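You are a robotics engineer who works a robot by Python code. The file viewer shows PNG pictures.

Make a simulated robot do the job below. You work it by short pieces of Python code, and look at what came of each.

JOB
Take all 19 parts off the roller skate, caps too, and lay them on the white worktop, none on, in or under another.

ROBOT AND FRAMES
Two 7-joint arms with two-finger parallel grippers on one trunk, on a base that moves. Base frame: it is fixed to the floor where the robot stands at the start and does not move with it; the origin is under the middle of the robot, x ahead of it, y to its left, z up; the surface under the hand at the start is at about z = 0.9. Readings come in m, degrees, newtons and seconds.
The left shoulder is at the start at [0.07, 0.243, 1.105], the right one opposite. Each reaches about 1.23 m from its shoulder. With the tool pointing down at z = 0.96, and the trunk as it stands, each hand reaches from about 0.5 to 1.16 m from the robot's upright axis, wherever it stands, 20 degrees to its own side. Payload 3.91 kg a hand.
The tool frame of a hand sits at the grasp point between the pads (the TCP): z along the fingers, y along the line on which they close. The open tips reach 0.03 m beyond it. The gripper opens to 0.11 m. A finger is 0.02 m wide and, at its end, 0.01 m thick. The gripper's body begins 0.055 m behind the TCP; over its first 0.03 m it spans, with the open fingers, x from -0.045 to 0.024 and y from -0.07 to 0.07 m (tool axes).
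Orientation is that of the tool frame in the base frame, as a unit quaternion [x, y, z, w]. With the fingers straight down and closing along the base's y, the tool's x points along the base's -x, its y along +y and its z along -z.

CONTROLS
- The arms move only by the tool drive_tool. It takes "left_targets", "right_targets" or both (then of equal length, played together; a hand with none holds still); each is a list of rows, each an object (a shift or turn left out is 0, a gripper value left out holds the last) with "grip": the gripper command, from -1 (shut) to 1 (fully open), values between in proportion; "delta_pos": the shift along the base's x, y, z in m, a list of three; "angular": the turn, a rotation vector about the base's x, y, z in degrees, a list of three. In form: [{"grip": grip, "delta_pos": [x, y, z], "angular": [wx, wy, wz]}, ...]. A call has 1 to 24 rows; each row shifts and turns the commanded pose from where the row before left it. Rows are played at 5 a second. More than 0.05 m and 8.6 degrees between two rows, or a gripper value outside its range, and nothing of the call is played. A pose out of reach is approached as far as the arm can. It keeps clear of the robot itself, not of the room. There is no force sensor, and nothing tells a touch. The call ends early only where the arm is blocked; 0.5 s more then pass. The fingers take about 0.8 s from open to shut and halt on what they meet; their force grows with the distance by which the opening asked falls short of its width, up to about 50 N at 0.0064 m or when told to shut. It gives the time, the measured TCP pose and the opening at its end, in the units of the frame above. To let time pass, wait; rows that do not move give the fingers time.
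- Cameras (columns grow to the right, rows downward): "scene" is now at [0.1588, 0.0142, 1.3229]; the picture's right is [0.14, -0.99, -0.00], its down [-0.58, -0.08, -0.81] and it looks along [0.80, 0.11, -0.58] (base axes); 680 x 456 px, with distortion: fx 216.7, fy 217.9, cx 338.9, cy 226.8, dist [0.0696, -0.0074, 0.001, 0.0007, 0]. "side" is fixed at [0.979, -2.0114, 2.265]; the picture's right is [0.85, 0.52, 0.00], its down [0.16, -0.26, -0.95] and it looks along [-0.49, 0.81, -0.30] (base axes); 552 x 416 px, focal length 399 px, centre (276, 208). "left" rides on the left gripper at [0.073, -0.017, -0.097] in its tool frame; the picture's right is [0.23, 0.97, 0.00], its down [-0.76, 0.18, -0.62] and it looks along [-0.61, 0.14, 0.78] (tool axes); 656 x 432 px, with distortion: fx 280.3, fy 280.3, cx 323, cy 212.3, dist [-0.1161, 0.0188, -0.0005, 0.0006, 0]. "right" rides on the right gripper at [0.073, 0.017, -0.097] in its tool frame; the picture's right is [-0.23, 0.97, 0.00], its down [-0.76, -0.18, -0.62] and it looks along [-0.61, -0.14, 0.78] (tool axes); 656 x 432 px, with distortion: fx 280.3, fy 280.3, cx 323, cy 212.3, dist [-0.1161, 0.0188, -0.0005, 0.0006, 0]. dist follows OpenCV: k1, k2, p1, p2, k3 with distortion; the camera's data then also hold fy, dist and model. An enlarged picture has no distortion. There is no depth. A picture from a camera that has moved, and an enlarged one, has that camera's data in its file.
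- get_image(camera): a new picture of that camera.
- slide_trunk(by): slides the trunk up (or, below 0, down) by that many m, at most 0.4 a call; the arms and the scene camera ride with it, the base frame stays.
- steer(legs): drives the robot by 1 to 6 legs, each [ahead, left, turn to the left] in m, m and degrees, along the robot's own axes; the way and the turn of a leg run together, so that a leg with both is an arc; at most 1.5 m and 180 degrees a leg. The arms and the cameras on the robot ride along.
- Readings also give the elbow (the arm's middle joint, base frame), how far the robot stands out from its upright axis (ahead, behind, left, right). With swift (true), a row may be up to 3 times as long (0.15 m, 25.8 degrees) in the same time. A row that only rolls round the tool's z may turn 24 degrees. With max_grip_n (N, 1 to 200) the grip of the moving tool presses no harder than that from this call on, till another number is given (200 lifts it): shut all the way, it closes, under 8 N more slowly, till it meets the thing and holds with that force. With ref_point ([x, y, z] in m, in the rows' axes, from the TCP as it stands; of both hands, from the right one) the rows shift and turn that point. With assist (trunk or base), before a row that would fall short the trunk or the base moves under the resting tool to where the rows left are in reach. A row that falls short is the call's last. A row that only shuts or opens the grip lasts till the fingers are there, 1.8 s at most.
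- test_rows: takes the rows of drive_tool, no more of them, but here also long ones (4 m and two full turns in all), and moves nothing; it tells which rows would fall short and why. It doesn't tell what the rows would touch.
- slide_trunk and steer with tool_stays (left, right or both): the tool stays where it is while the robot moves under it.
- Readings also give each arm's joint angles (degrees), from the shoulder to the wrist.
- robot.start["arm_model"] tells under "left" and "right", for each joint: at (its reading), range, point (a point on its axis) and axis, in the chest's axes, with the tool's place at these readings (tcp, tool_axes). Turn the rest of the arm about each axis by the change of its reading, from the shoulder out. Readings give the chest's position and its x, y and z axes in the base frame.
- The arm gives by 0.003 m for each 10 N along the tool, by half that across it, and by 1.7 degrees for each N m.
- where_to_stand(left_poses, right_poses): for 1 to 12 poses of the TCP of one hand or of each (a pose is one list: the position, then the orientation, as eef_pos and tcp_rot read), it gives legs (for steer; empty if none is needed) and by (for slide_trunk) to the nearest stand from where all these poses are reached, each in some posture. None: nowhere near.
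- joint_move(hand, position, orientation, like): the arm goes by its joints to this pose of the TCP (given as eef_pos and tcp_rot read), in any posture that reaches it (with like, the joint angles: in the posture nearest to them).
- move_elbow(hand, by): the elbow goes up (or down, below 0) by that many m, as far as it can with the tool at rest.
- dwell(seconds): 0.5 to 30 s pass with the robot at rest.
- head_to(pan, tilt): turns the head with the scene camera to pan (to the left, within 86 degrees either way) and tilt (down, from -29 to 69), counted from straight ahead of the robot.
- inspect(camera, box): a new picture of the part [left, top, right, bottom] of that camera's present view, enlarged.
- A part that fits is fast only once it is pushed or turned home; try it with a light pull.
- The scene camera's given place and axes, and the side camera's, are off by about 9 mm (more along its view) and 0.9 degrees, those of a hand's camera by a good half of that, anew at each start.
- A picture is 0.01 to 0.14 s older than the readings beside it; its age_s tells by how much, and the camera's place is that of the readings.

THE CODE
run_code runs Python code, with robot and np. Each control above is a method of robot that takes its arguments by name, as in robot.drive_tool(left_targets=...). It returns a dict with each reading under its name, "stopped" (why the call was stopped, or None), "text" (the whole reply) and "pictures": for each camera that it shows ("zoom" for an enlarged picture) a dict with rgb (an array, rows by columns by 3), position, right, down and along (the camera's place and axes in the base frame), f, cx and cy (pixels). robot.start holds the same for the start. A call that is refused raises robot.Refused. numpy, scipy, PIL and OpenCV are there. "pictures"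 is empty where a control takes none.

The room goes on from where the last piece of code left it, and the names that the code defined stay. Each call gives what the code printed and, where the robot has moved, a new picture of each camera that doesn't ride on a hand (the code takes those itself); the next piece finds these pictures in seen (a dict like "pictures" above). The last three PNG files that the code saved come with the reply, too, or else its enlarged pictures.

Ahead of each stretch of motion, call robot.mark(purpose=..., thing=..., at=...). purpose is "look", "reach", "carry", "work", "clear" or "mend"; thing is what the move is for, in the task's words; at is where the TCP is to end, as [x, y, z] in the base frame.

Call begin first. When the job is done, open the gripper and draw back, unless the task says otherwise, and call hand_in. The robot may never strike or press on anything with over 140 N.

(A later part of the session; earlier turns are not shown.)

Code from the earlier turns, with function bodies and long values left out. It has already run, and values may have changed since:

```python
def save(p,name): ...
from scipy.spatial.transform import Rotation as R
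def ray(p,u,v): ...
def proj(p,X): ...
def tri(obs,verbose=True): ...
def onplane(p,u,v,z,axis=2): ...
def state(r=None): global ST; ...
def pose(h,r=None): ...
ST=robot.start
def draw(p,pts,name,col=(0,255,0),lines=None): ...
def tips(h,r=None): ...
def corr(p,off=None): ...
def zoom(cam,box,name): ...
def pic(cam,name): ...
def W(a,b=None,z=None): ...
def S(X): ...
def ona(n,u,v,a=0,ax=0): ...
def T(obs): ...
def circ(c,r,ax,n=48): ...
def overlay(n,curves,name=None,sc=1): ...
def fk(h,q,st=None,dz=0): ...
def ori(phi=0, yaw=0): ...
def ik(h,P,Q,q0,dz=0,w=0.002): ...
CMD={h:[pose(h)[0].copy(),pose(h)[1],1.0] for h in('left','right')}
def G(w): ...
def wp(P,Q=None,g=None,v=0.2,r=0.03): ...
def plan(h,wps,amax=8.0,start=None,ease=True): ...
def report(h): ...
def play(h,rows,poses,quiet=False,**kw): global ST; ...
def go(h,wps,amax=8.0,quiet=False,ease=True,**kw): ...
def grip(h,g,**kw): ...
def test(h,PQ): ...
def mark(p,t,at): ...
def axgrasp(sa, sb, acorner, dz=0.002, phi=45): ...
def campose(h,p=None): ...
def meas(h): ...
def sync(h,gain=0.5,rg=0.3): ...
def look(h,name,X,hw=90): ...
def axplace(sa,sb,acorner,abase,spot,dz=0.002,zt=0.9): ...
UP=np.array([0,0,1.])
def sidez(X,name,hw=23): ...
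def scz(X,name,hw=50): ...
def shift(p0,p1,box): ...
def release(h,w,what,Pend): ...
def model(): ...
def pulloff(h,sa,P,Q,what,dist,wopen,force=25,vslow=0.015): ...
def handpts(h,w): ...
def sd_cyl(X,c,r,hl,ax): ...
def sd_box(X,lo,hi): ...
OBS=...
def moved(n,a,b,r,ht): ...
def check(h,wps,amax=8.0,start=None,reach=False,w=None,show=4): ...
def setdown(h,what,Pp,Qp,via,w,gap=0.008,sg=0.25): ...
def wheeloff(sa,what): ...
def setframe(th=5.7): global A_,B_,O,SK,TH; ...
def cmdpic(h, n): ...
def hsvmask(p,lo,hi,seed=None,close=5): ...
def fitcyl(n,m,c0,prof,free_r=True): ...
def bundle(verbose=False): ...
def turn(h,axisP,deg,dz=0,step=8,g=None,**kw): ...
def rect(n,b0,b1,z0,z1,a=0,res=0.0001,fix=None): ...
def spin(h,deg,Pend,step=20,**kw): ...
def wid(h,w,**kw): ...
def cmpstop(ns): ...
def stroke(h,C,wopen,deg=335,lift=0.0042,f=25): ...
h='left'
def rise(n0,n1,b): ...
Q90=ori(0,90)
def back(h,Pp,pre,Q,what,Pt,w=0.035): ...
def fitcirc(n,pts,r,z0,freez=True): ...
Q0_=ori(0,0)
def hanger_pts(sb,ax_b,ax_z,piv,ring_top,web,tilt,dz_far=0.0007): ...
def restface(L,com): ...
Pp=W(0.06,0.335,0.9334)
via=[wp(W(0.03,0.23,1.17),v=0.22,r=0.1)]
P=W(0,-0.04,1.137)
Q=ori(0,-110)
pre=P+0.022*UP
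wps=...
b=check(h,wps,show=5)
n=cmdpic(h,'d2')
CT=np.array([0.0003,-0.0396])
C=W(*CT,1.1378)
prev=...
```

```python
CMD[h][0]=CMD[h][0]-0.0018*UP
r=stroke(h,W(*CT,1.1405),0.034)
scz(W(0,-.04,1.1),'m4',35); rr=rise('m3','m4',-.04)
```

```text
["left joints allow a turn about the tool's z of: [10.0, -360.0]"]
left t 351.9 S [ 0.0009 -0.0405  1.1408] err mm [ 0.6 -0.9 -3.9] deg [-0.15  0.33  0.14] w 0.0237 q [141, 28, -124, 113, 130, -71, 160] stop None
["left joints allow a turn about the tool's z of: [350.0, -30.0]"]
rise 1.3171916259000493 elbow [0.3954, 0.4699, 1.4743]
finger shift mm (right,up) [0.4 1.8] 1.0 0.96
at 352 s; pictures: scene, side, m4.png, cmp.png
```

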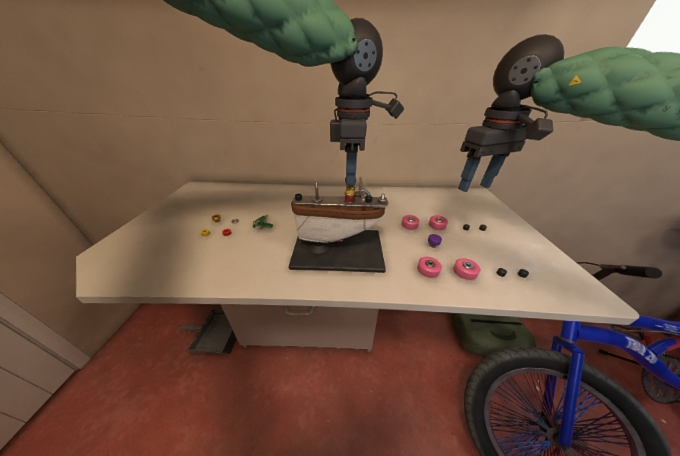

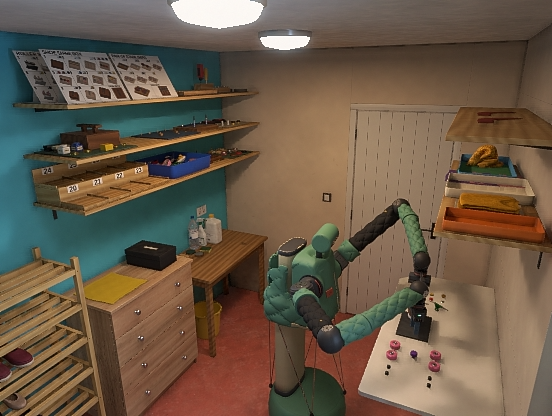

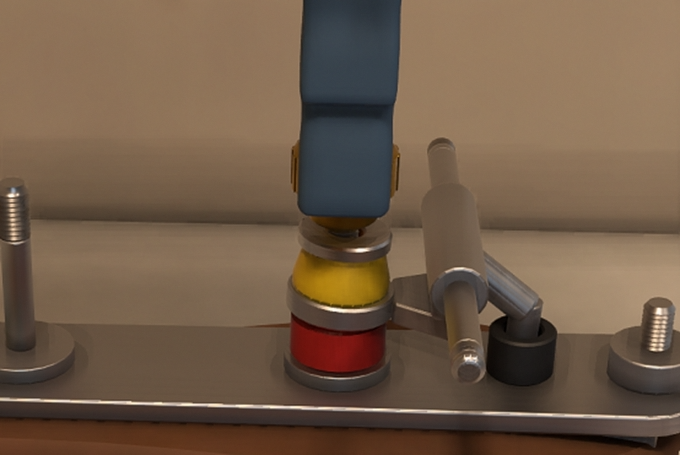

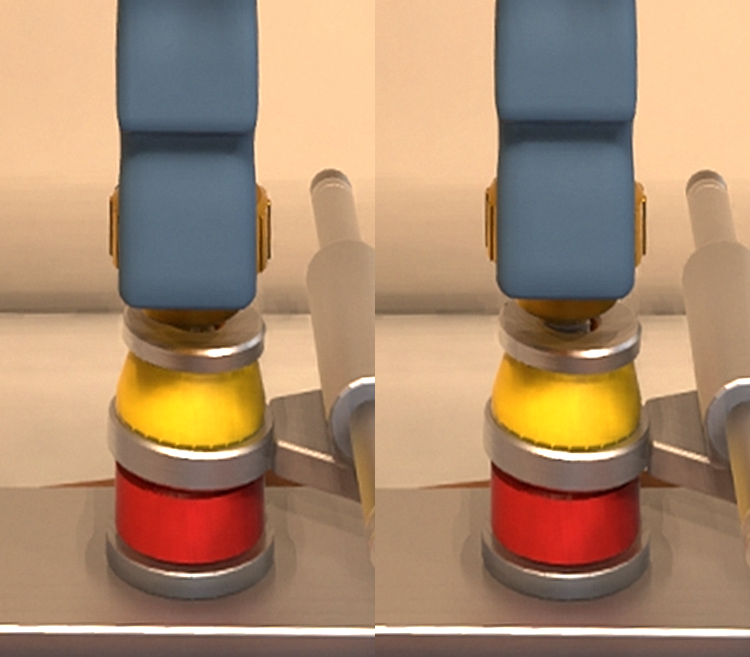

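```python
CMD[h][0]=CMD[h][0]-0.001*UP
r=stroke(h,W(*CT,1.1417),0.034)
scz(W(0,-.04,1.1),'m5',35); rr=rise('m4','m5',-.04)
```

```text
["left joints allow a turn about the tool's z of: [10.0, -360.0]"]
left t 361.8 S [ 0.0002 -0.04    1.1452] err mm [-0.1 -0.4 -0.7] deg [ 0.16 -0.01  0.05] w 0.0223 q [141, 28, -124, 113, 130, -72, 160] stop None
["left joints allow a turn about the tool's z of: [350.0, -30.0]"]
rise 2.8735186792769873 elbow [0.3981, 0.4739, 1.4711]
finger shift mm (right,up) [-0.5  3.9] 0.99 0.97
at 362 s; pictures: scene, side, m5.png, cmp.png
```

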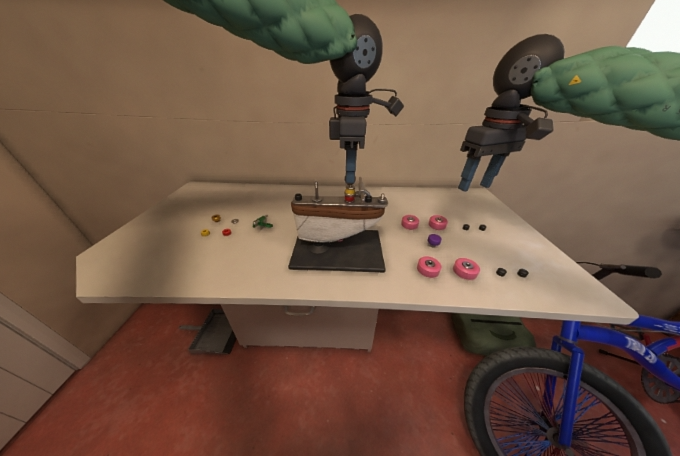

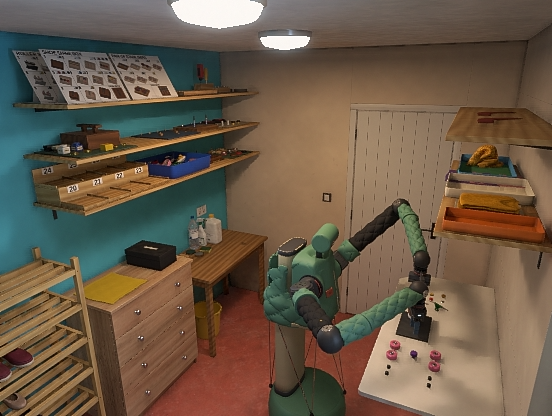

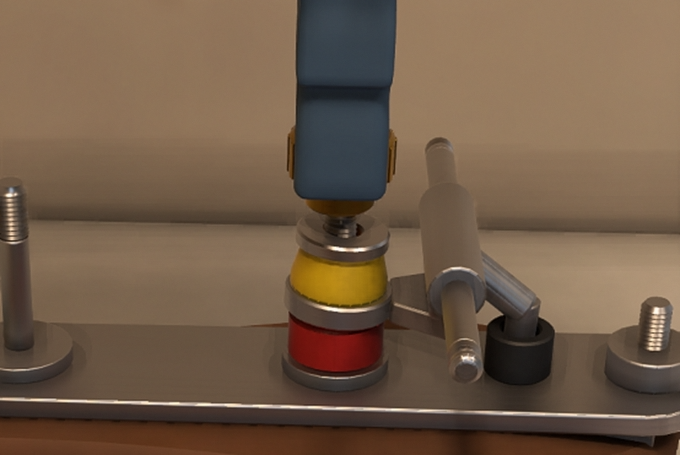

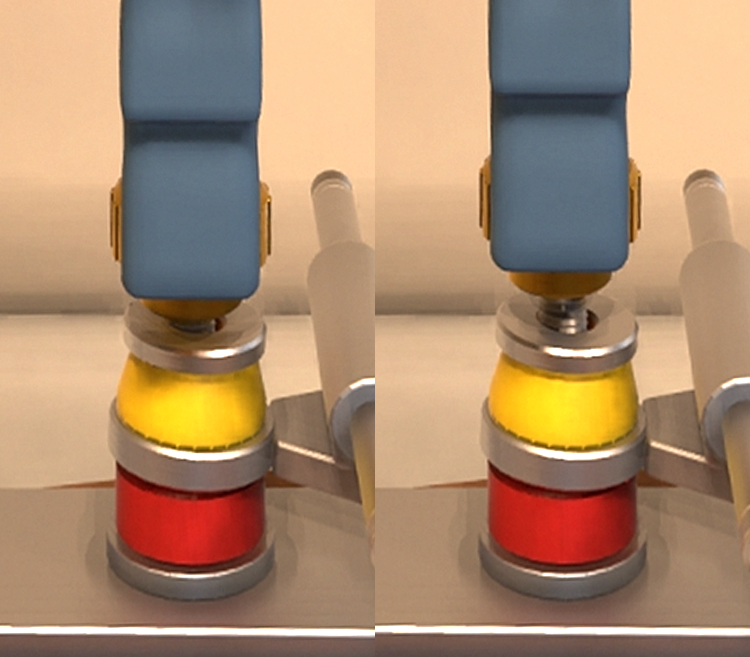

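```python
P=CMD[h][0].copy()
go(h,[wp(P+0.004*UP,v=0.02,r=0),wp(P+0.028*UP,v=0.05)]); sync(h,0.6)
scz(W(0,-.04,1.11),'m6',35)
```

```text
left t 363.2 S [-0.0007 -0.0408  1.1747] err mm [-1.  -1.2  0.8] deg [ 0.16 -0.01 -0.11] w 0.0223 q [142, 28, -123, 112, 131, -74, 160] stop None
sync [-0.6 -0.7  0.6] [ 0.11 -0.06 -0.05]
at 363 s; pictures: scene, side, m6.png
```

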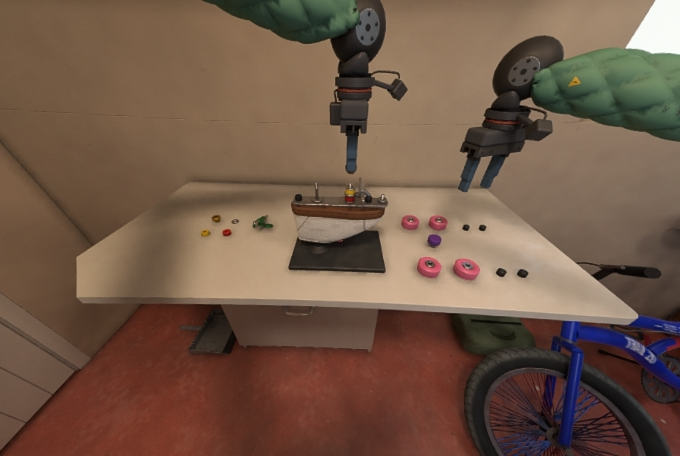

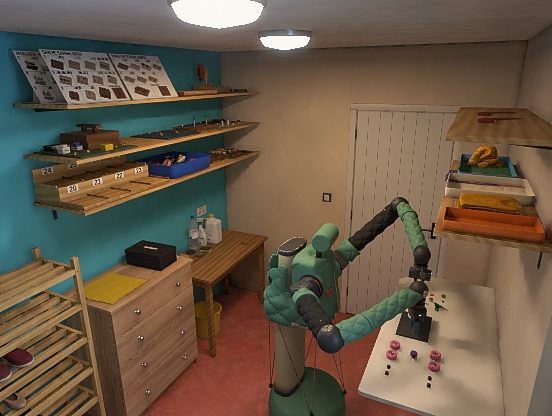

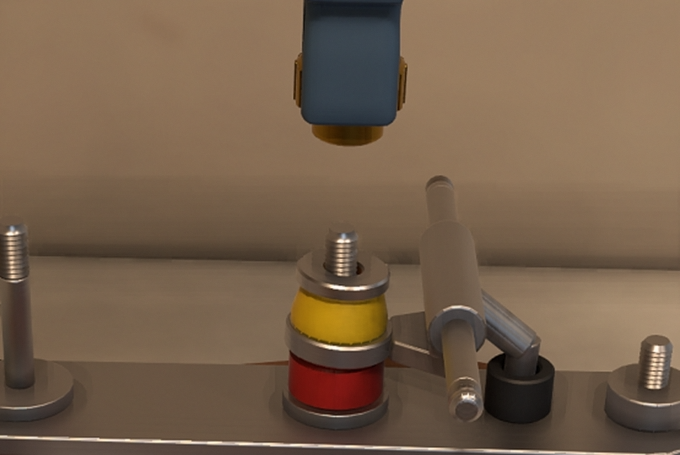

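```python
nb=ona('m6',348,146,-0.0085); ft=ona('m6',348,125,-0.0213); print(nb,ft,'kp',ona('m6',342,234),'washer',ona('m6',343,300,-0.0113),ona('m6',343,287,-0.0113))
OBS['stacktoe']=('c',[0,-.04,1.08],.0135,.018,2);OBS['pintoe']=('c',[0,-.04,1.085],.004,.025,2)
Pp=W(-0.01,0.40,0.93+(ft[2]-nb[2])); print(S(Pp))
via=[wp(W(0.0,0.23,1.175),v=0.22,r=0.1)]
b=check(h,via+[wp(Pp+0.05*UP,Q90,v=0.22,r=0.04),wp(Pp,v=0.08)],w=0.036,show=5); assert min(v[0] for k,v in b.items() if k not in('table',))>0.008
setdown(h,'toe kingpin nut',Pp,Q90,via,0.036,sg=0.4)
scz(W(-.01,.40,.91),'a2',35)
moved('nuttoe',-.01,.40,.013,.019)
release(h,0.036,'toe kingpin nut',Pp+0.04*UP)
pre=W(0.0,-0.0405,1.132)
back(h,Pp,pre,Q90,'toe washer',W(0,-.04,1.123)); sync(h,0.3)
scz(W(0,-.04,1.095),'w0',35); look('left','w1',W(0,-0.04,1.095),90)
```

```text
[-0.0085 -0.0405  1.1333] [-0.0213 -0.0399  1.1434] kp [ 0.     -0.0402  1.1077] washer [-0.0113 -0.0408  1.0958] [-0.0113 -0.0406  1.0992]
[-0.01    0.4     0.9401]
16 rows [('table', (0.0101, 15)), ('yellowheel', (0.03, 15)), ('pintoe', (0.0371, 0)), ('pinheel', (0.0372, 2)), ('axletoe', (0.0464, 0))]
sync [-0.1  0.7 -1.1] [-0.22 -0.2  -0.12]
left t 368.7 S [-0.0079  0.3994  0.9387] err mm [ 2.1 -0.6 -0.9] deg [-0.1  -0.09 -0.07] w 0.0 q [125, 82, -124, 123, 94, -87, 135] stop None
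sync [ 1.9  0.  -1. ] [-0.16 -0.09 -0.08]
19 rows [('nuttoe', (0.005, 0)), ('stacktoe', (0.0057, 18)), ('axletoe', (0.0098, 18)), ('table', (0.0126, 0)), ('pintoe', (0.0135, 17))]
left t 374.5 S [ 0.0013 -0.0401  1.1312] err mm [ 1.3  0.4 -0.8] deg [-0.08 -0.08 -0.02] w 0.0359 q [127, 34, -108, 114, 119, -82, 169] stop None
sync [ 0.5  0.6 -0.6] [-0.11 -0.08 -0.05]
at 374 s; pictures: scene, side, a2.png, w0.png, w1.png
```

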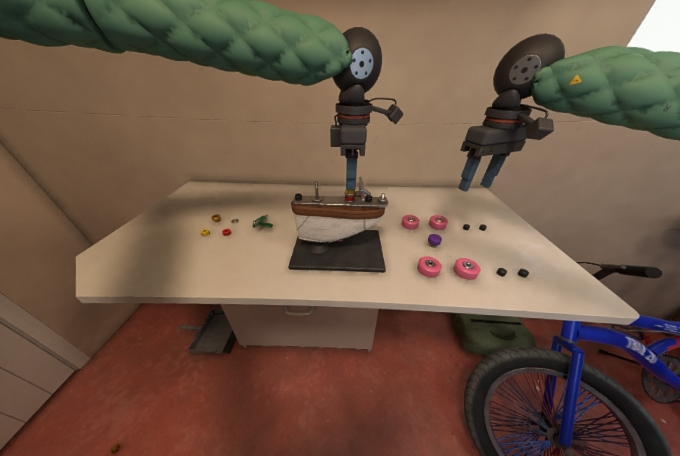

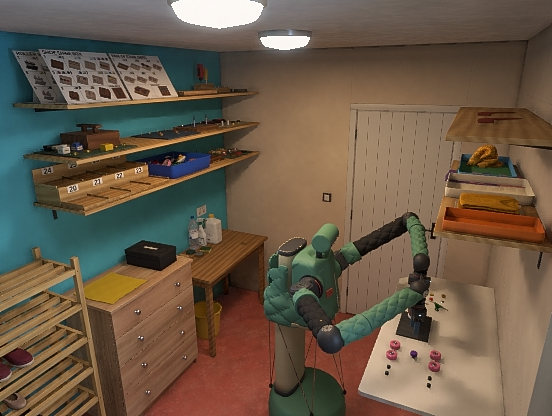

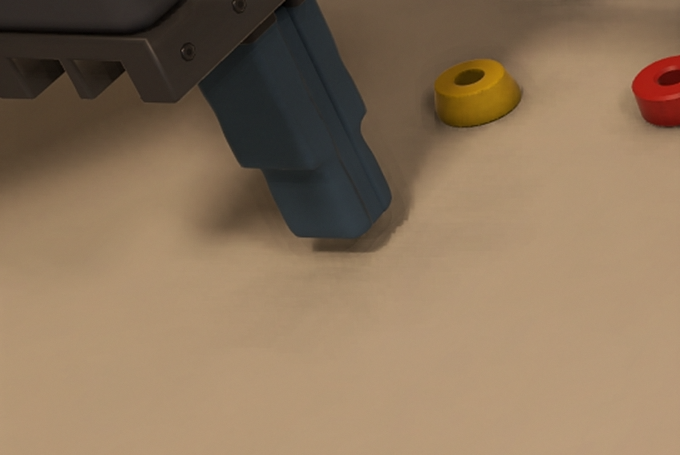

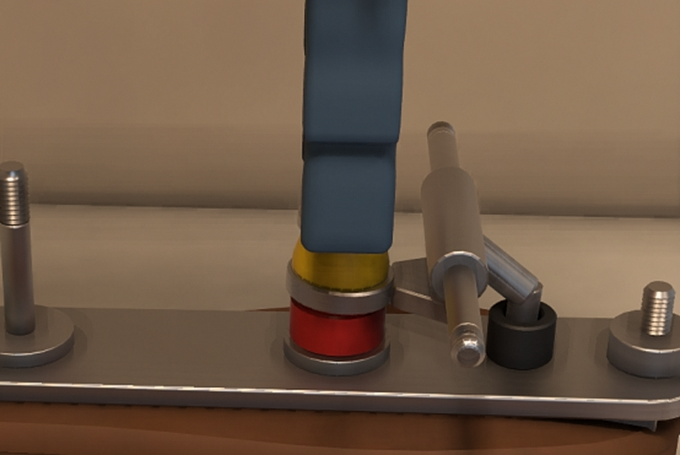

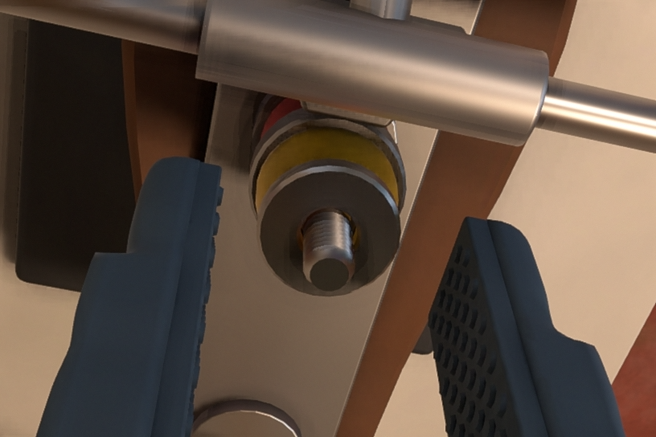

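```python
p=pic('scene','f0'); X=onplane(corr(p),115,448,0.01); print(X)
zoom('scene',[80,410,150,456],'f1')
sidez(X,'f2',20)
zoom('scene',[180,195,300,275],'f3')
```

```text
[0.3179 0.9503 0.01  ]
at 374 s; pictures: f1.png, f2.png, f3.png
```

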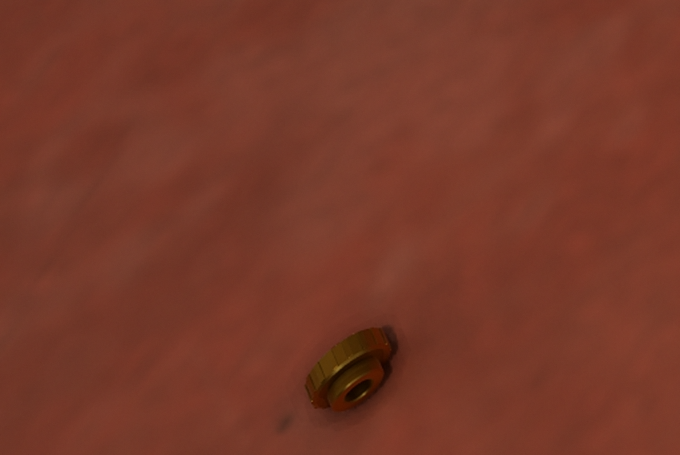

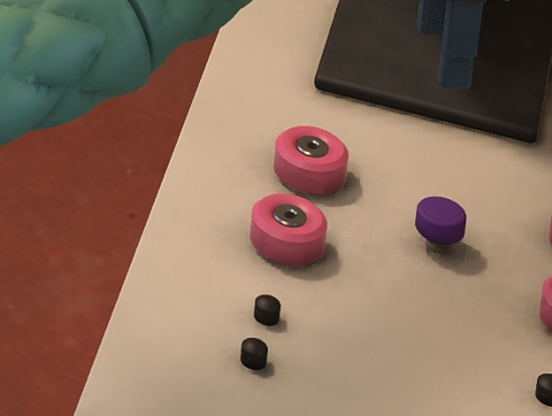

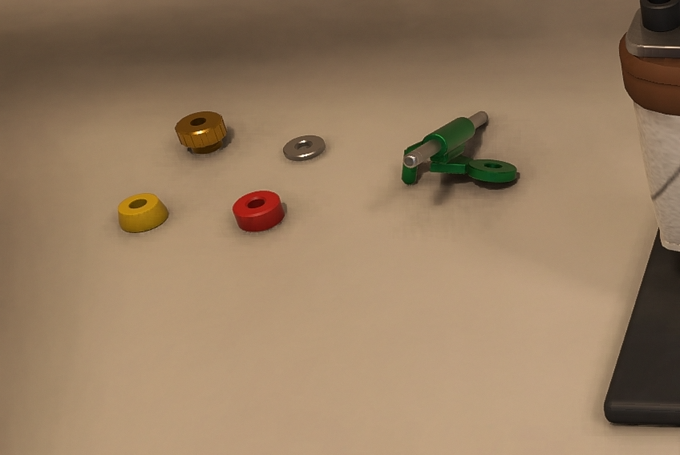

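```python
del OBS['nuttoe']
Pm,Qm=meas(h); a0=S(Pm)[0]
print('ref w0',ona('w0',657,286),'ref m6',ona('m6',655,340),'near tip outer',ona('w0',347,253,a0-0.018-0.0095),S(CMD[h][0]))
n=cmdpic(h,'w1')
wp_=[(260,230),(268,262),(292,286),(328,296),(365,287),(390,265),(400,234),(390,200),(362,178),(328,170),(292,179),(268,202)]
fitcirc(n,wp_,0.011,1.0985,False)
print('kingpin top',S(onplane(corr(n),329,275,1.1088)))
```

```text
ref w0 [ 0.     -0.1182  1.0812] ref m6 [ 0.     -0.1185  1.0812] near tip outer [-0.027  -0.0408  1.1016] [ 0.0002 -0.0403  1.1318]
w1c [ 0.0002 -0.0403  0.0113] [-0.21 -0.22  0.02  0.22  0.11 -0.02 -0.14 -0.07 -0.12  0.15  0.24  0.06]
kingpin top [ 0.0003 -0.0395  1.1088]
at 374 s; pictures: none, as the robot has not moved
```

```python
P=W(0.0002,-0.0403,1.1240)
go(h,[wp(P,Q90,G(0.033),v=0.03)]); sync(h,0,0)
grip(h,-1,max_grip_n=15)
assert 0.018<ST[h+'_gripper_width']<0.024
mark('work','toe washer',P+0.03*UP)
go(h,[wp(P+0.032*UP,v=0.04)]); sync(h,0.2,0)
scz(W(0,-.04,1.1),'w2',35); look('left','w3',W(0,-0.04,1.115),90)
zoom('scene',[80,410,150,456],'f1')
```

```text
left t 375.3 S [ 0.0015 -0.0397  1.1236] err mm [ 1.3  0.6 -0.4] deg [-0.    0.   -0.19] w 0.0331 q [127, 34, -109, 114, 119, -81, 169] stop None
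sync [0.4 1.8 0.3] [ 0.01 -0.01 -0.11]
left t 376.7 S [ 0.0013 -0.0405  1.1239] err mm [ 1.1 -0.2 -0.1] deg [ 0.25  0.23 -0.11] w 0.0225 q [127, 34, -109, 114, 119, -82, 169] stop None
left t 378.2 S [ 0.0014 -0.0411  1.1549] err mm [ 1.2 -0.8 -1.1] deg [ 0.25  0.23 -0.11] w 0.0226 q [128, 34, -107, 112, 121, -84, 168] stop None
sync [ 0.4 -1.2 -0.6] [ 0.26  0.17 -0.08]
at 378 s; pictures: scene, side, w2.png, w3.png, f1.png
```

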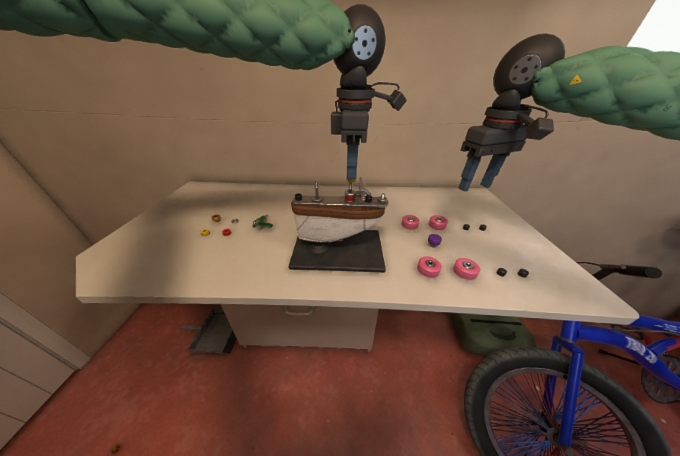

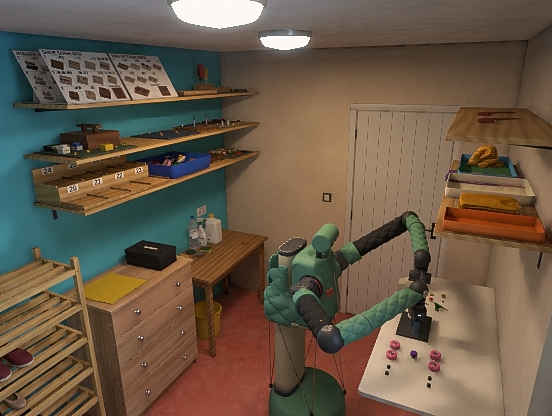

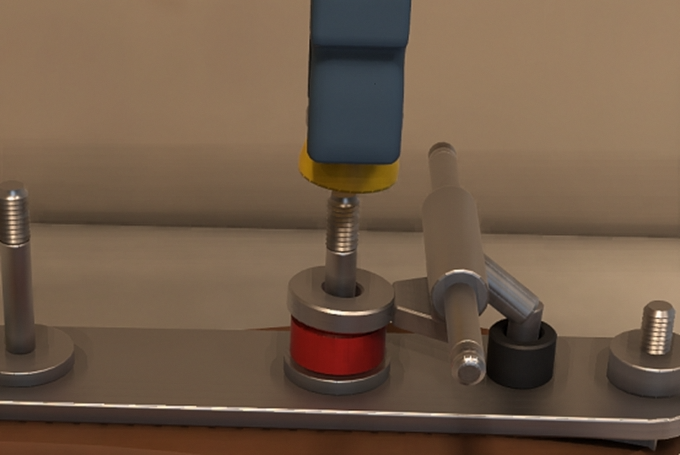

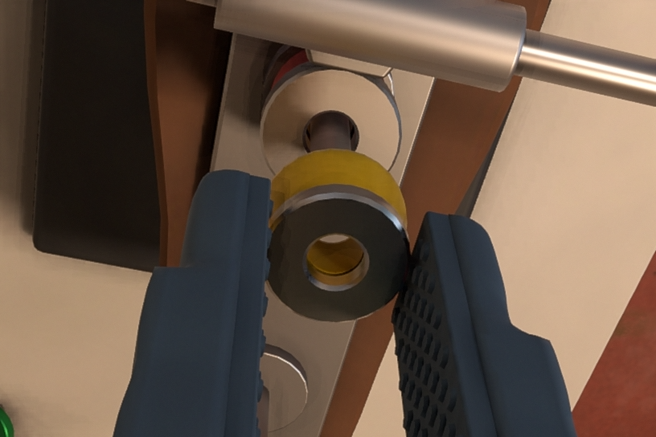

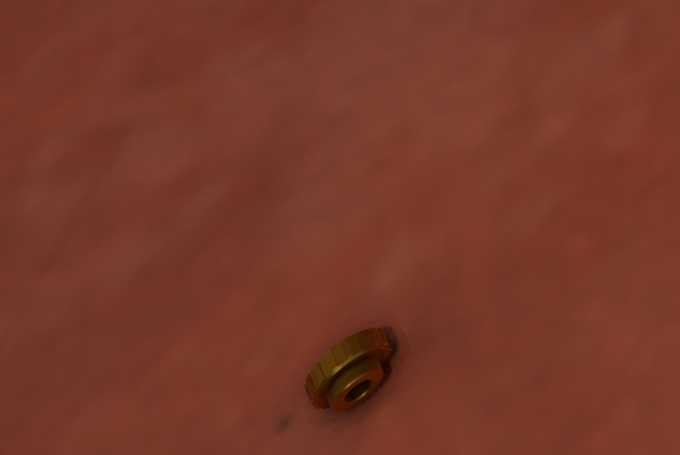

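```python
mark('mend','toe washer and yellow cushion',P)
go(h,[wp(P+0.024*UP+0.0005*B_,v=0.02,r=0),wp(P+0.0005*UP+0.0003*B_,v=0.03)]); sync(h,0,0)
scz(W(0,-.04,1.1),'w2',35); look('left','w3',W(0,-0.04,1.1),90)
```

```text
left t 380.2 S [ 0.0004 -0.0405  1.1237] err mm [ 0.2 -0.5 -0.8] deg [ 0.25  0.23 -0.11] w 0.0226 q [127, 34, -108, 114, 119, -82, 169] stop None
sync [-0.2 -0.1 -0.6] [ 0.22  0.19 -0.12]
at 380 s; pictures: scene, side, w2.png, w3.png
```

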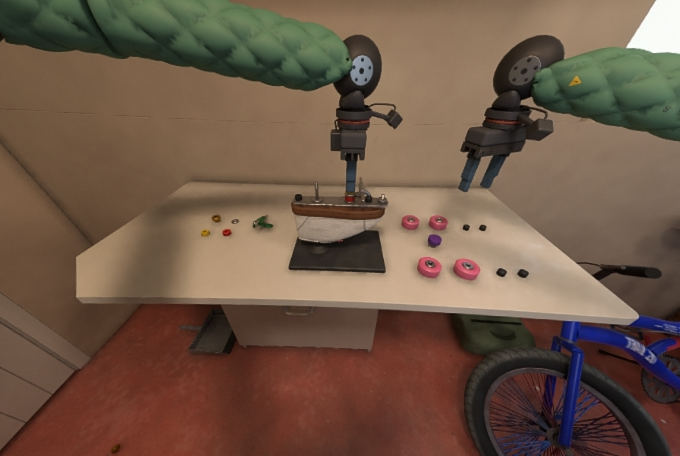

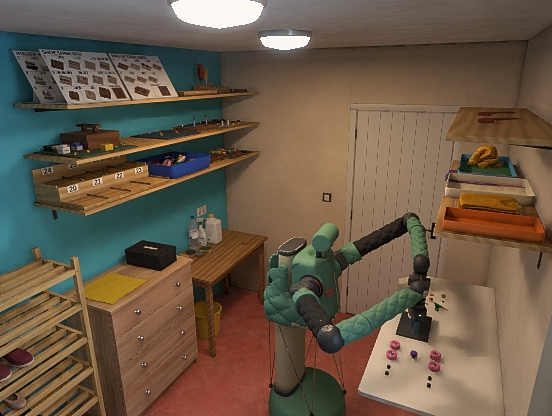

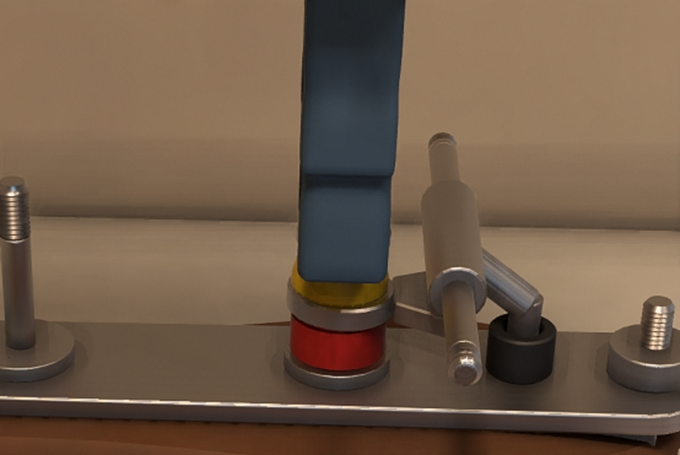

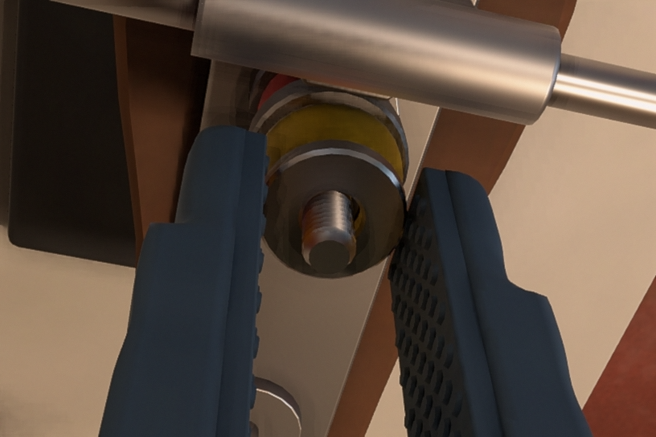

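```python
tz=ona('w2',345,283,-0.0208)[2]; rz=ona('w2',341,309,-0.0133)[2]; print(tz,rz,S(CMD[h][0]))
wid(h,0.032)
P=CMD[h][0]+UP*(rz+0.0018-tz); print(S(P))
go(h,[wp(P,v=0.03)])
grip(h,-1,max_grip_n=15)
assert 0.018<ST[h+'_gripper_width']<0.0245
mark('work','toe washer and yellow cushion',P+0.045*UP)
go(h,[wp(P+0.045*UP,v=0.04)]); sync(h,0.2,0)
scz(W(0,-.04,1.11),'w2',35); look('left','w3',W(0,-0.04,1.13),110)
```

```text
1.0946531115196014 1.083950038690279 [ 0.0002 -0.04    1.1245]
[ 0.0002 -0.04    1.1156]
left t 381.7 S [ 0.0002 -0.0394  1.1152] err mm [-0.   0.6 -0.4] deg [-0.07  0.25 -0.02] w 0.0326 q [126, 34, -109, 115, 118, -81, 169] stop None
left t 382.6 S [ 0.0018 -0.0401  1.1149] err mm [ 1.6 -0.1 -0.7] deg [ 0.25  0.23 -0.02] w 0.0224 q [126, 34, -109, 115, 118, -81, 169] stop None
left t 384.4 S [ 0.0012 -0.039   1.1618] err mm [1.  1.  1.2] deg [ 0.25  0.23 -0.02] w 0.0224 q [129, 34, -107, 112, 121, -84, 168] stop None
sync [0.1 1.  1.1] [0.2  0.17 0.03]
at 384 s; pictures: scene, side, w2.png, w3.png
```

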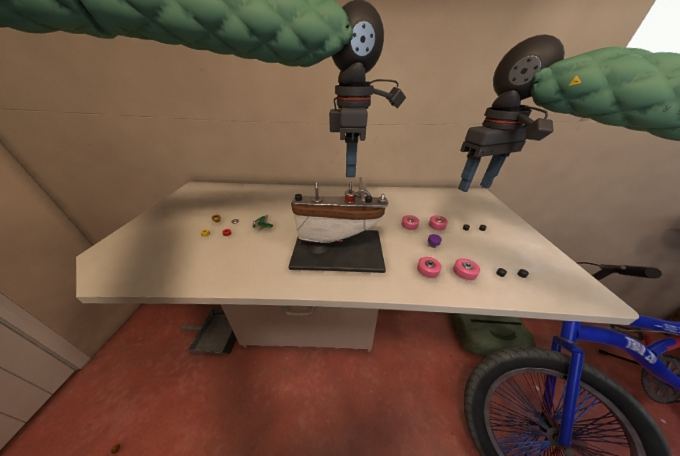

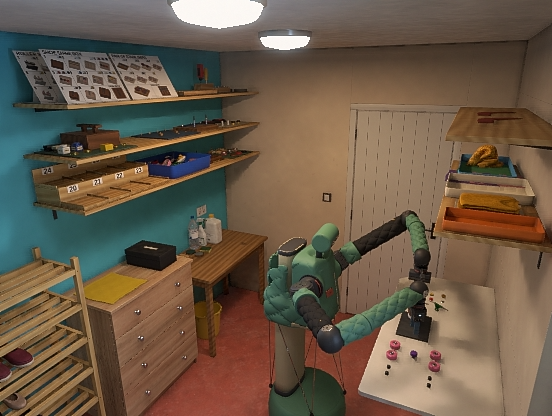

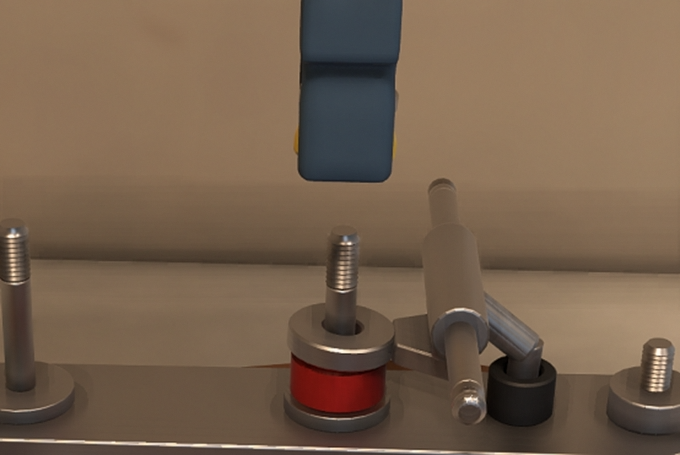

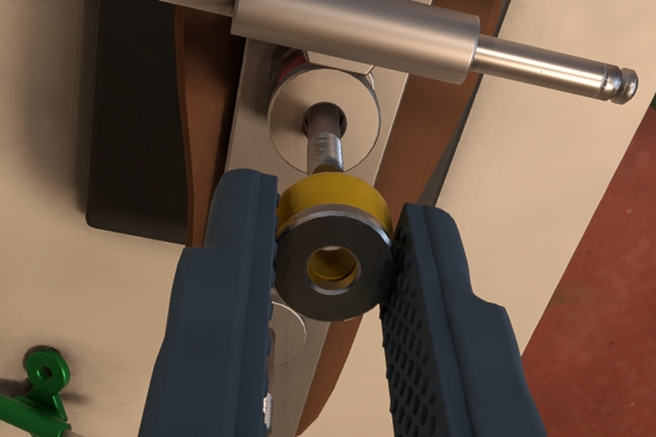

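```python
def setdown(h,what,Pp,Qp,via,w,gap=0.008,sg=0.25,v=0.15,purpose='carry'):
    mark(purpose,what,Pp); w0=ST[h+'_gripper_width']
    go(h,via+[wp(Pp+0.05*UP,Qp,v=v,r=0.04),wp(Pp+gap*UP,v=0.07)],quiet=True)
    assert abs(ST[h+'_gripper_width']-w0)<0.003, 'lost'
    sync(h,sg)
    go(h,[wp(Pp-0.0005*UP,v=0.02)]); sync(h,0,0)
OBS['stacktoe']=('c',[0,-.04,1.072],.0135,.012,2)
Qp=R.from_rotvec(A_*np.radians(-4))*Q90
Pp=W(-0.01,0.40,0.9320)
via=[wp(W(0.005,0.23,1.165),v=0.15,r=0.1)]
b=check(h,via+[wp(Pp+0.05*UP,Qp,v=0.22,r=0.04),wp(Pp,v=0.08)],w=0.036,show=5); assert min(v[0] for k,v in b.items() if k not in('table',))>0.008
setdown(h,'toe washer and yellow cushion',Pp,Qp,via,0.036,sg=0.3)
scz(W(-.01,.40,.91),'a2',25); look('left','a1',W(-.01,.40,.91),90)
```

```text
19 rows [('table', (0.0014, 18)), ('pintoe', (0.025, 0)), ('pinheel', (0.0253, 3)), ('yellowheel', (0.03, 18)), ('axletoe', (0.0337, 0))]
sync [-0.8  1.1 -1.4] [-0.21  0.12  0.11]
left t 391.0 S [-0.0103  0.3987  0.9308] err mm [-0.3 -1.3 -0.7] deg [-0.15  0.02  0.03] w 0.0224 q [123, 83, -122, 123, 96, -85, 134] stop None
sync [ 0.1 -0.8  0.3] [-0.08  0.08  0.1 ]
at 391 s; pictures: scene, side, a2.png, a1.png
```

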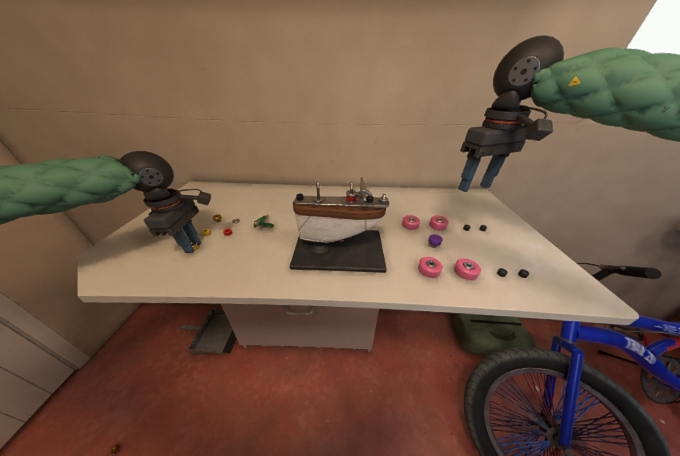

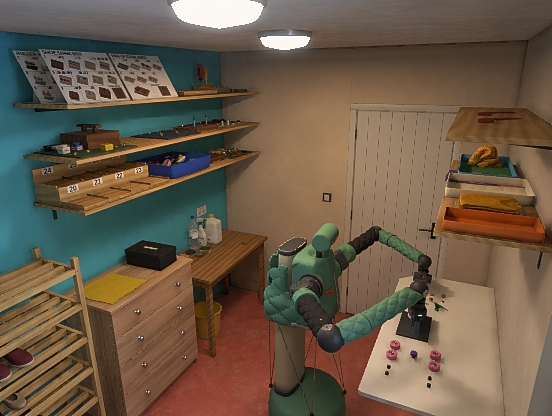

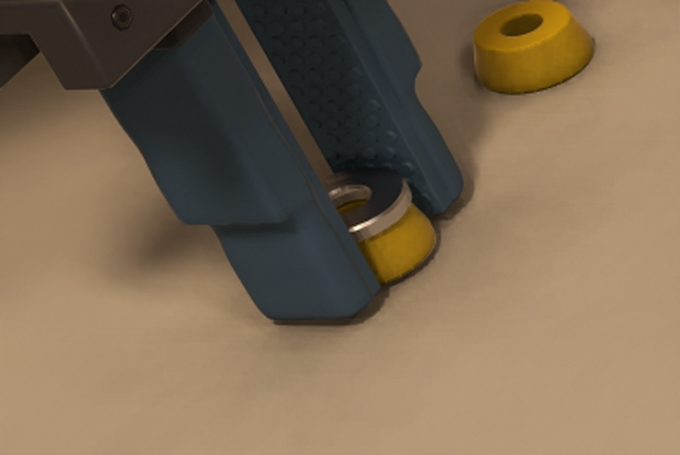

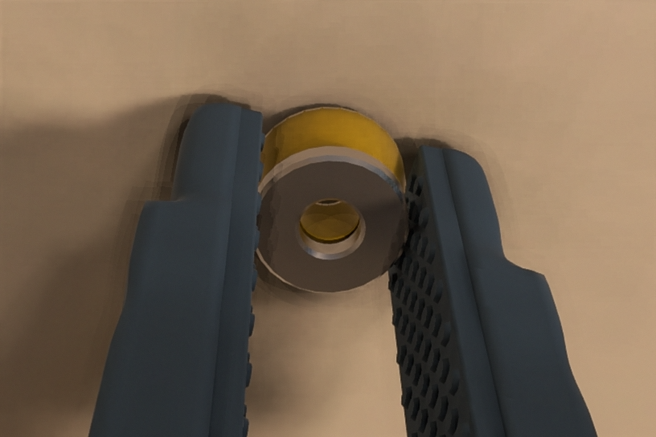

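```python
moved('yellowtoe',-.01,.40,.012,.013)
mark('reach','toe washer',Pp+0.0105*UP)
wid(h,0.032)
tip=CMD[h][0]+CMD[h][1].apply([0,0,0.03])
P=tip+0.0107*UP+0.03*UP
go(h,[wp(P,Q90,v=0.03)]); sync(h,0,0)
look('left','a1',W(-.01,.40,.912),90)
grip(h,-1,max_grip_n=12)
mark('carry','toe washer',W(-0.01,0.335,0.931))
go(h,[wp(P+0.008*UP,v=0.03)])
scz(W(-.01,.40,.91),'a2',25); look('left','a3',W(-.01,.40,.915),90)
```

```text
left t 392.7 S [-0.0085  0.3967  0.9433] err mm [ 1.5 -1.2  1. ] deg [0.01 0.16 0.14] w 0.0318 q [123, 82, -122, 123, 94, -88, 136] stop None
sync [ 0.7 -0.4  0.5] [0.02 0.18 0.09]
left t 393.9 S [-0.008   0.3971  0.9436] err mm [ 2.  -0.8  1.3] deg [-0.16  0.01  0.21] w 0.0222 q [123, 82, -122, 123, 94, -88, 136] stop None
left t 394.6 S [-0.0097  0.3968  0.9485] err mm [ 0.3 -1.  -1.8] deg [-0.16  0.01  0.21] w 0.0222 q [124, 82, -121, 123, 95, -89, 136] stop None
at 395 s; pictures: scene, side, a1.png, a2.png, a3.png
```

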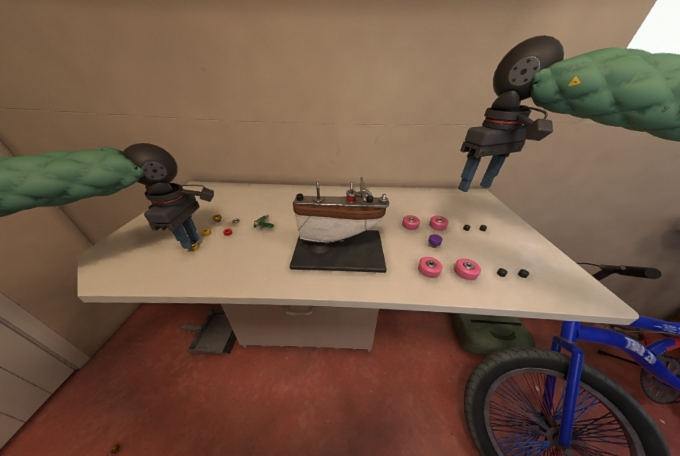

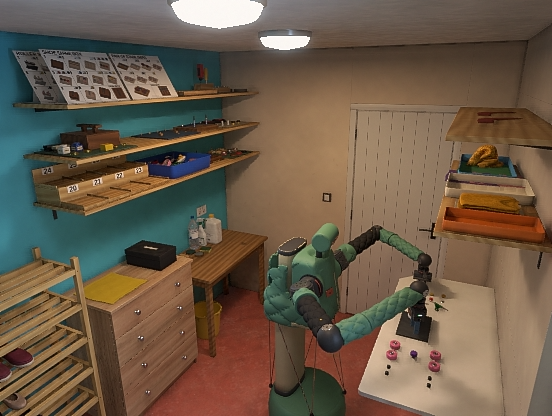

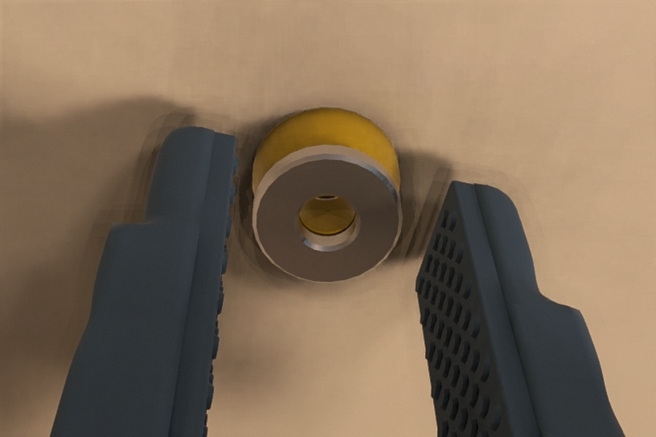

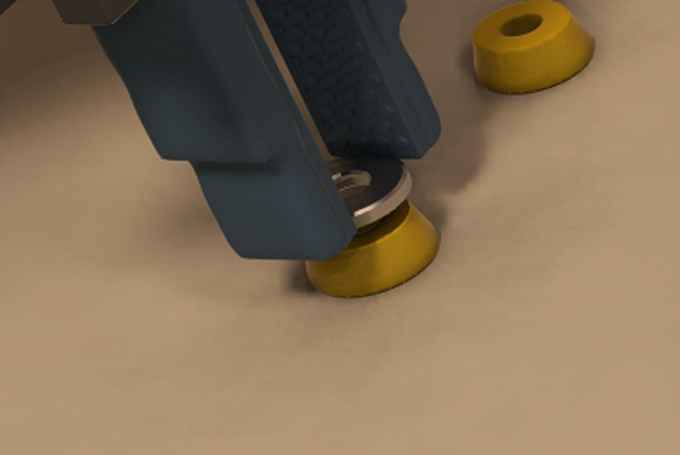

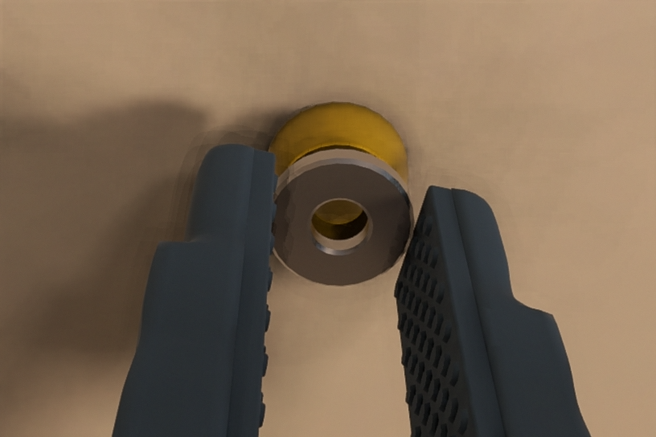

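```python
print(S(T([('w3',637,87),('w2',468,406)])),ona('w2',468,406,-.0625),ona('w2',441,184,.061))
Pp=W(-0.01,0.335,0.9315)
go(h,[wp(W(-0.01,0.345,0.953),v=0.06,r=0.012),wp(Pp+0.007*UP,v=0.05,r=0.004),wp(Pp-0.0003*UP,v=0.02)]); sync(h,0,0)
assert ST[h+'_gripper_width']>0.02
look('left','a1',W(-.01,.335,.902),90)
moved('washertoe',-.01,.335,.012,.004)
release(h,0.034,'toe washer',Pp+0.04*UP)
P=W(-0.0195,-0.0667,1.1205); pre=P+0.016*UP
wps=[wp(Pp+0.05*UP,v=0.12,r=0.03),wp(W(-0.01,0.21,1.19),ori(0,35),G(0.026),v=0.22,r=0.08),wp(np.array([pre[0],pre[1],1.175]),Q0_,v=0.2,r=0.025),wp(pre,v=0.07)]
b=check(h,wps,show=5); assert min(v[0] for k,v in b.items() if k not in('table',))>0.003
mark('reach','toe hanger',P); go(h,wps); sync(h,0.3)
look('left','w1',W(0,-0.06,1.09),110); n=cmdpic(h,'w1')
overlay(n,[circ([a,-.0667,1.0955],.0067,'a') for a in(-.025,.025)]+[circ([0,-.04,1.1088],.003,'z')],'w1o')
```

```text
[0.5785 0.0131 1.0962] res mm [np.float64(0.5), np.float64(0.5)]
[-0.0622 -0.0677  1.0962] [-0.0625 -0.0671  1.0965] [ 0.061  -0.0675  1.0959]
left t 396.8 S [-0.0101  0.3336  0.9303] err mm [-0.1 -1.4 -0.9] deg [-0.15  0.17  0.21] w 0.0211 q [122, 76, -122, 126, 95, -84, 143] stop None
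sync [-0.1 -0.8 -0.1] [-0.12  0.12  0.14]
20 rows [('table', (0.0043, 0)), ('washertoe', (0.005, 0)), ('pintoe', (0.0062, 19)), ('axletoe', (0.0095, 19)), ('armtoe', (0.0155, 19))]
left t 402.9 S [-0.0187 -0.0673  1.136 ] err mm [ 0.8 -0.6 -0.5] deg [ 0.23 -0.01  0.03] w 0.0276 q [122, 32, -101, 115, 117, -86, 84] stop None
sync [-0.2 -1.2 -1.2] [ 0.3  -0.01  0.05]
at 403 s; pictures: scene, side, a1.png, w1.png, w1o.png
```

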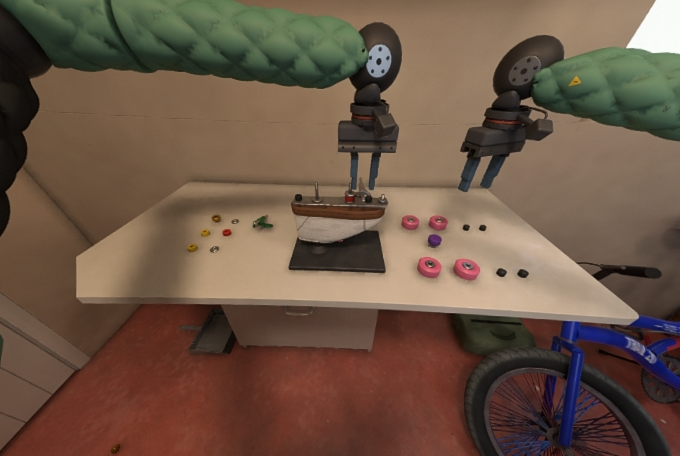

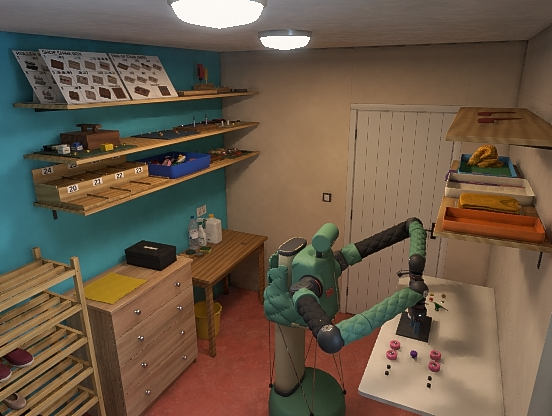

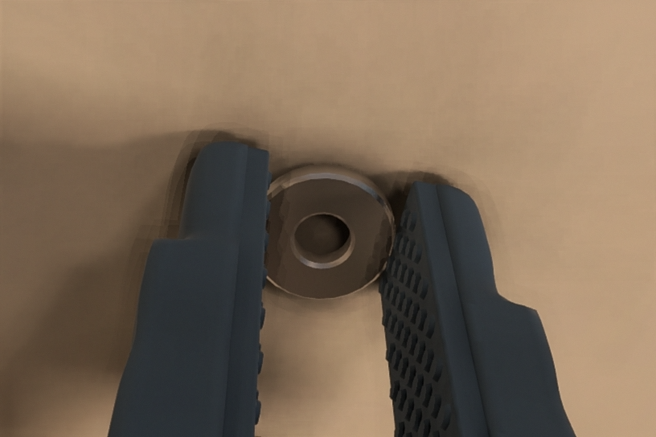

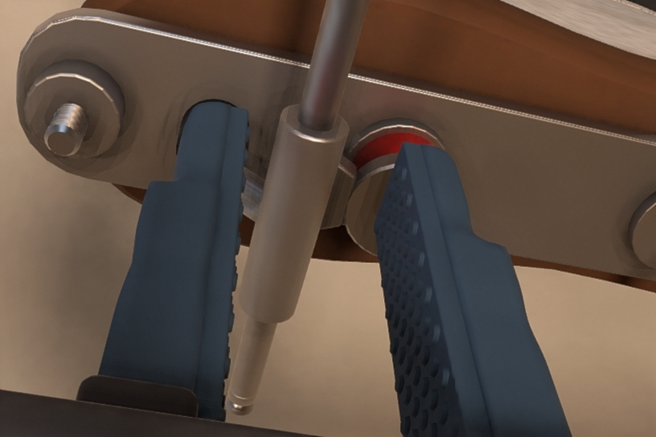

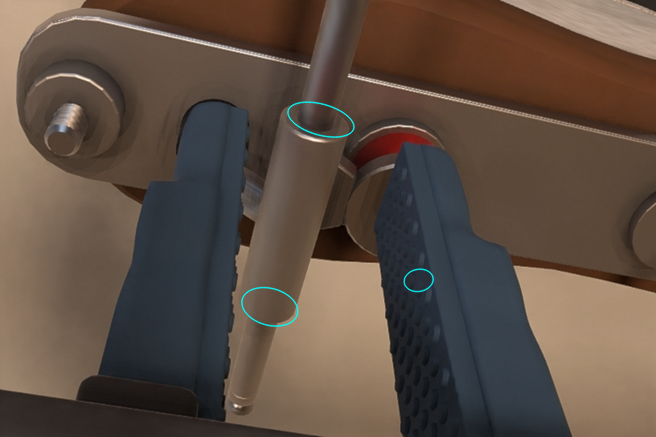

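```python
P=W(-0.019,-0.0677,1.1205)
go(h,[wp(P,Q0_,G(0.024),v=0.04)])
grip(h,-1,max_grip_n=22)
assert 0.010<ST[h+'_gripper_width']<0.016
mark('work','toe hanger',P+0.06*UP)
go(h,[wp(P+0.012*UP,v=0.025,r=0),wp(P+0.06*UP,v=0.05)]); sync(h,0.3)
scz(W(0,-.06,1.115),'w2',35); look('left','w3',W(0,-0.06,1.14),150)
```

```text
left t 403.7 S [-0.0166 -0.0692  1.121 ] err mm [ 2.4 -1.5  0.5] deg [-0.11  0.01  0.14] w 0.0246 q [122, 32, -102, 115, 116, -84, 84] stop None
left t 404.9 S [-0.0164 -0.0689  1.1207] err mm [ 2.6 -1.2  0.2] deg [0.13 0.22 0.03] w 0.0129 q [122, 32, -102, 115, 116, -84, 84] stop None
left t 406.9 S [-0.0183 -0.0701  1.1808] err mm [ 0.7 -2.4  0.3] deg [0.13 0.22 0.03] w 0.0129 q [124, 32, -99, 112, 120, -88, 83] stop None
sync [ 0.6 -1.3 -0.1] [0.13 0.23 0.04]
at 407 s; pictures: scene, side, w2.png, w3.png
```

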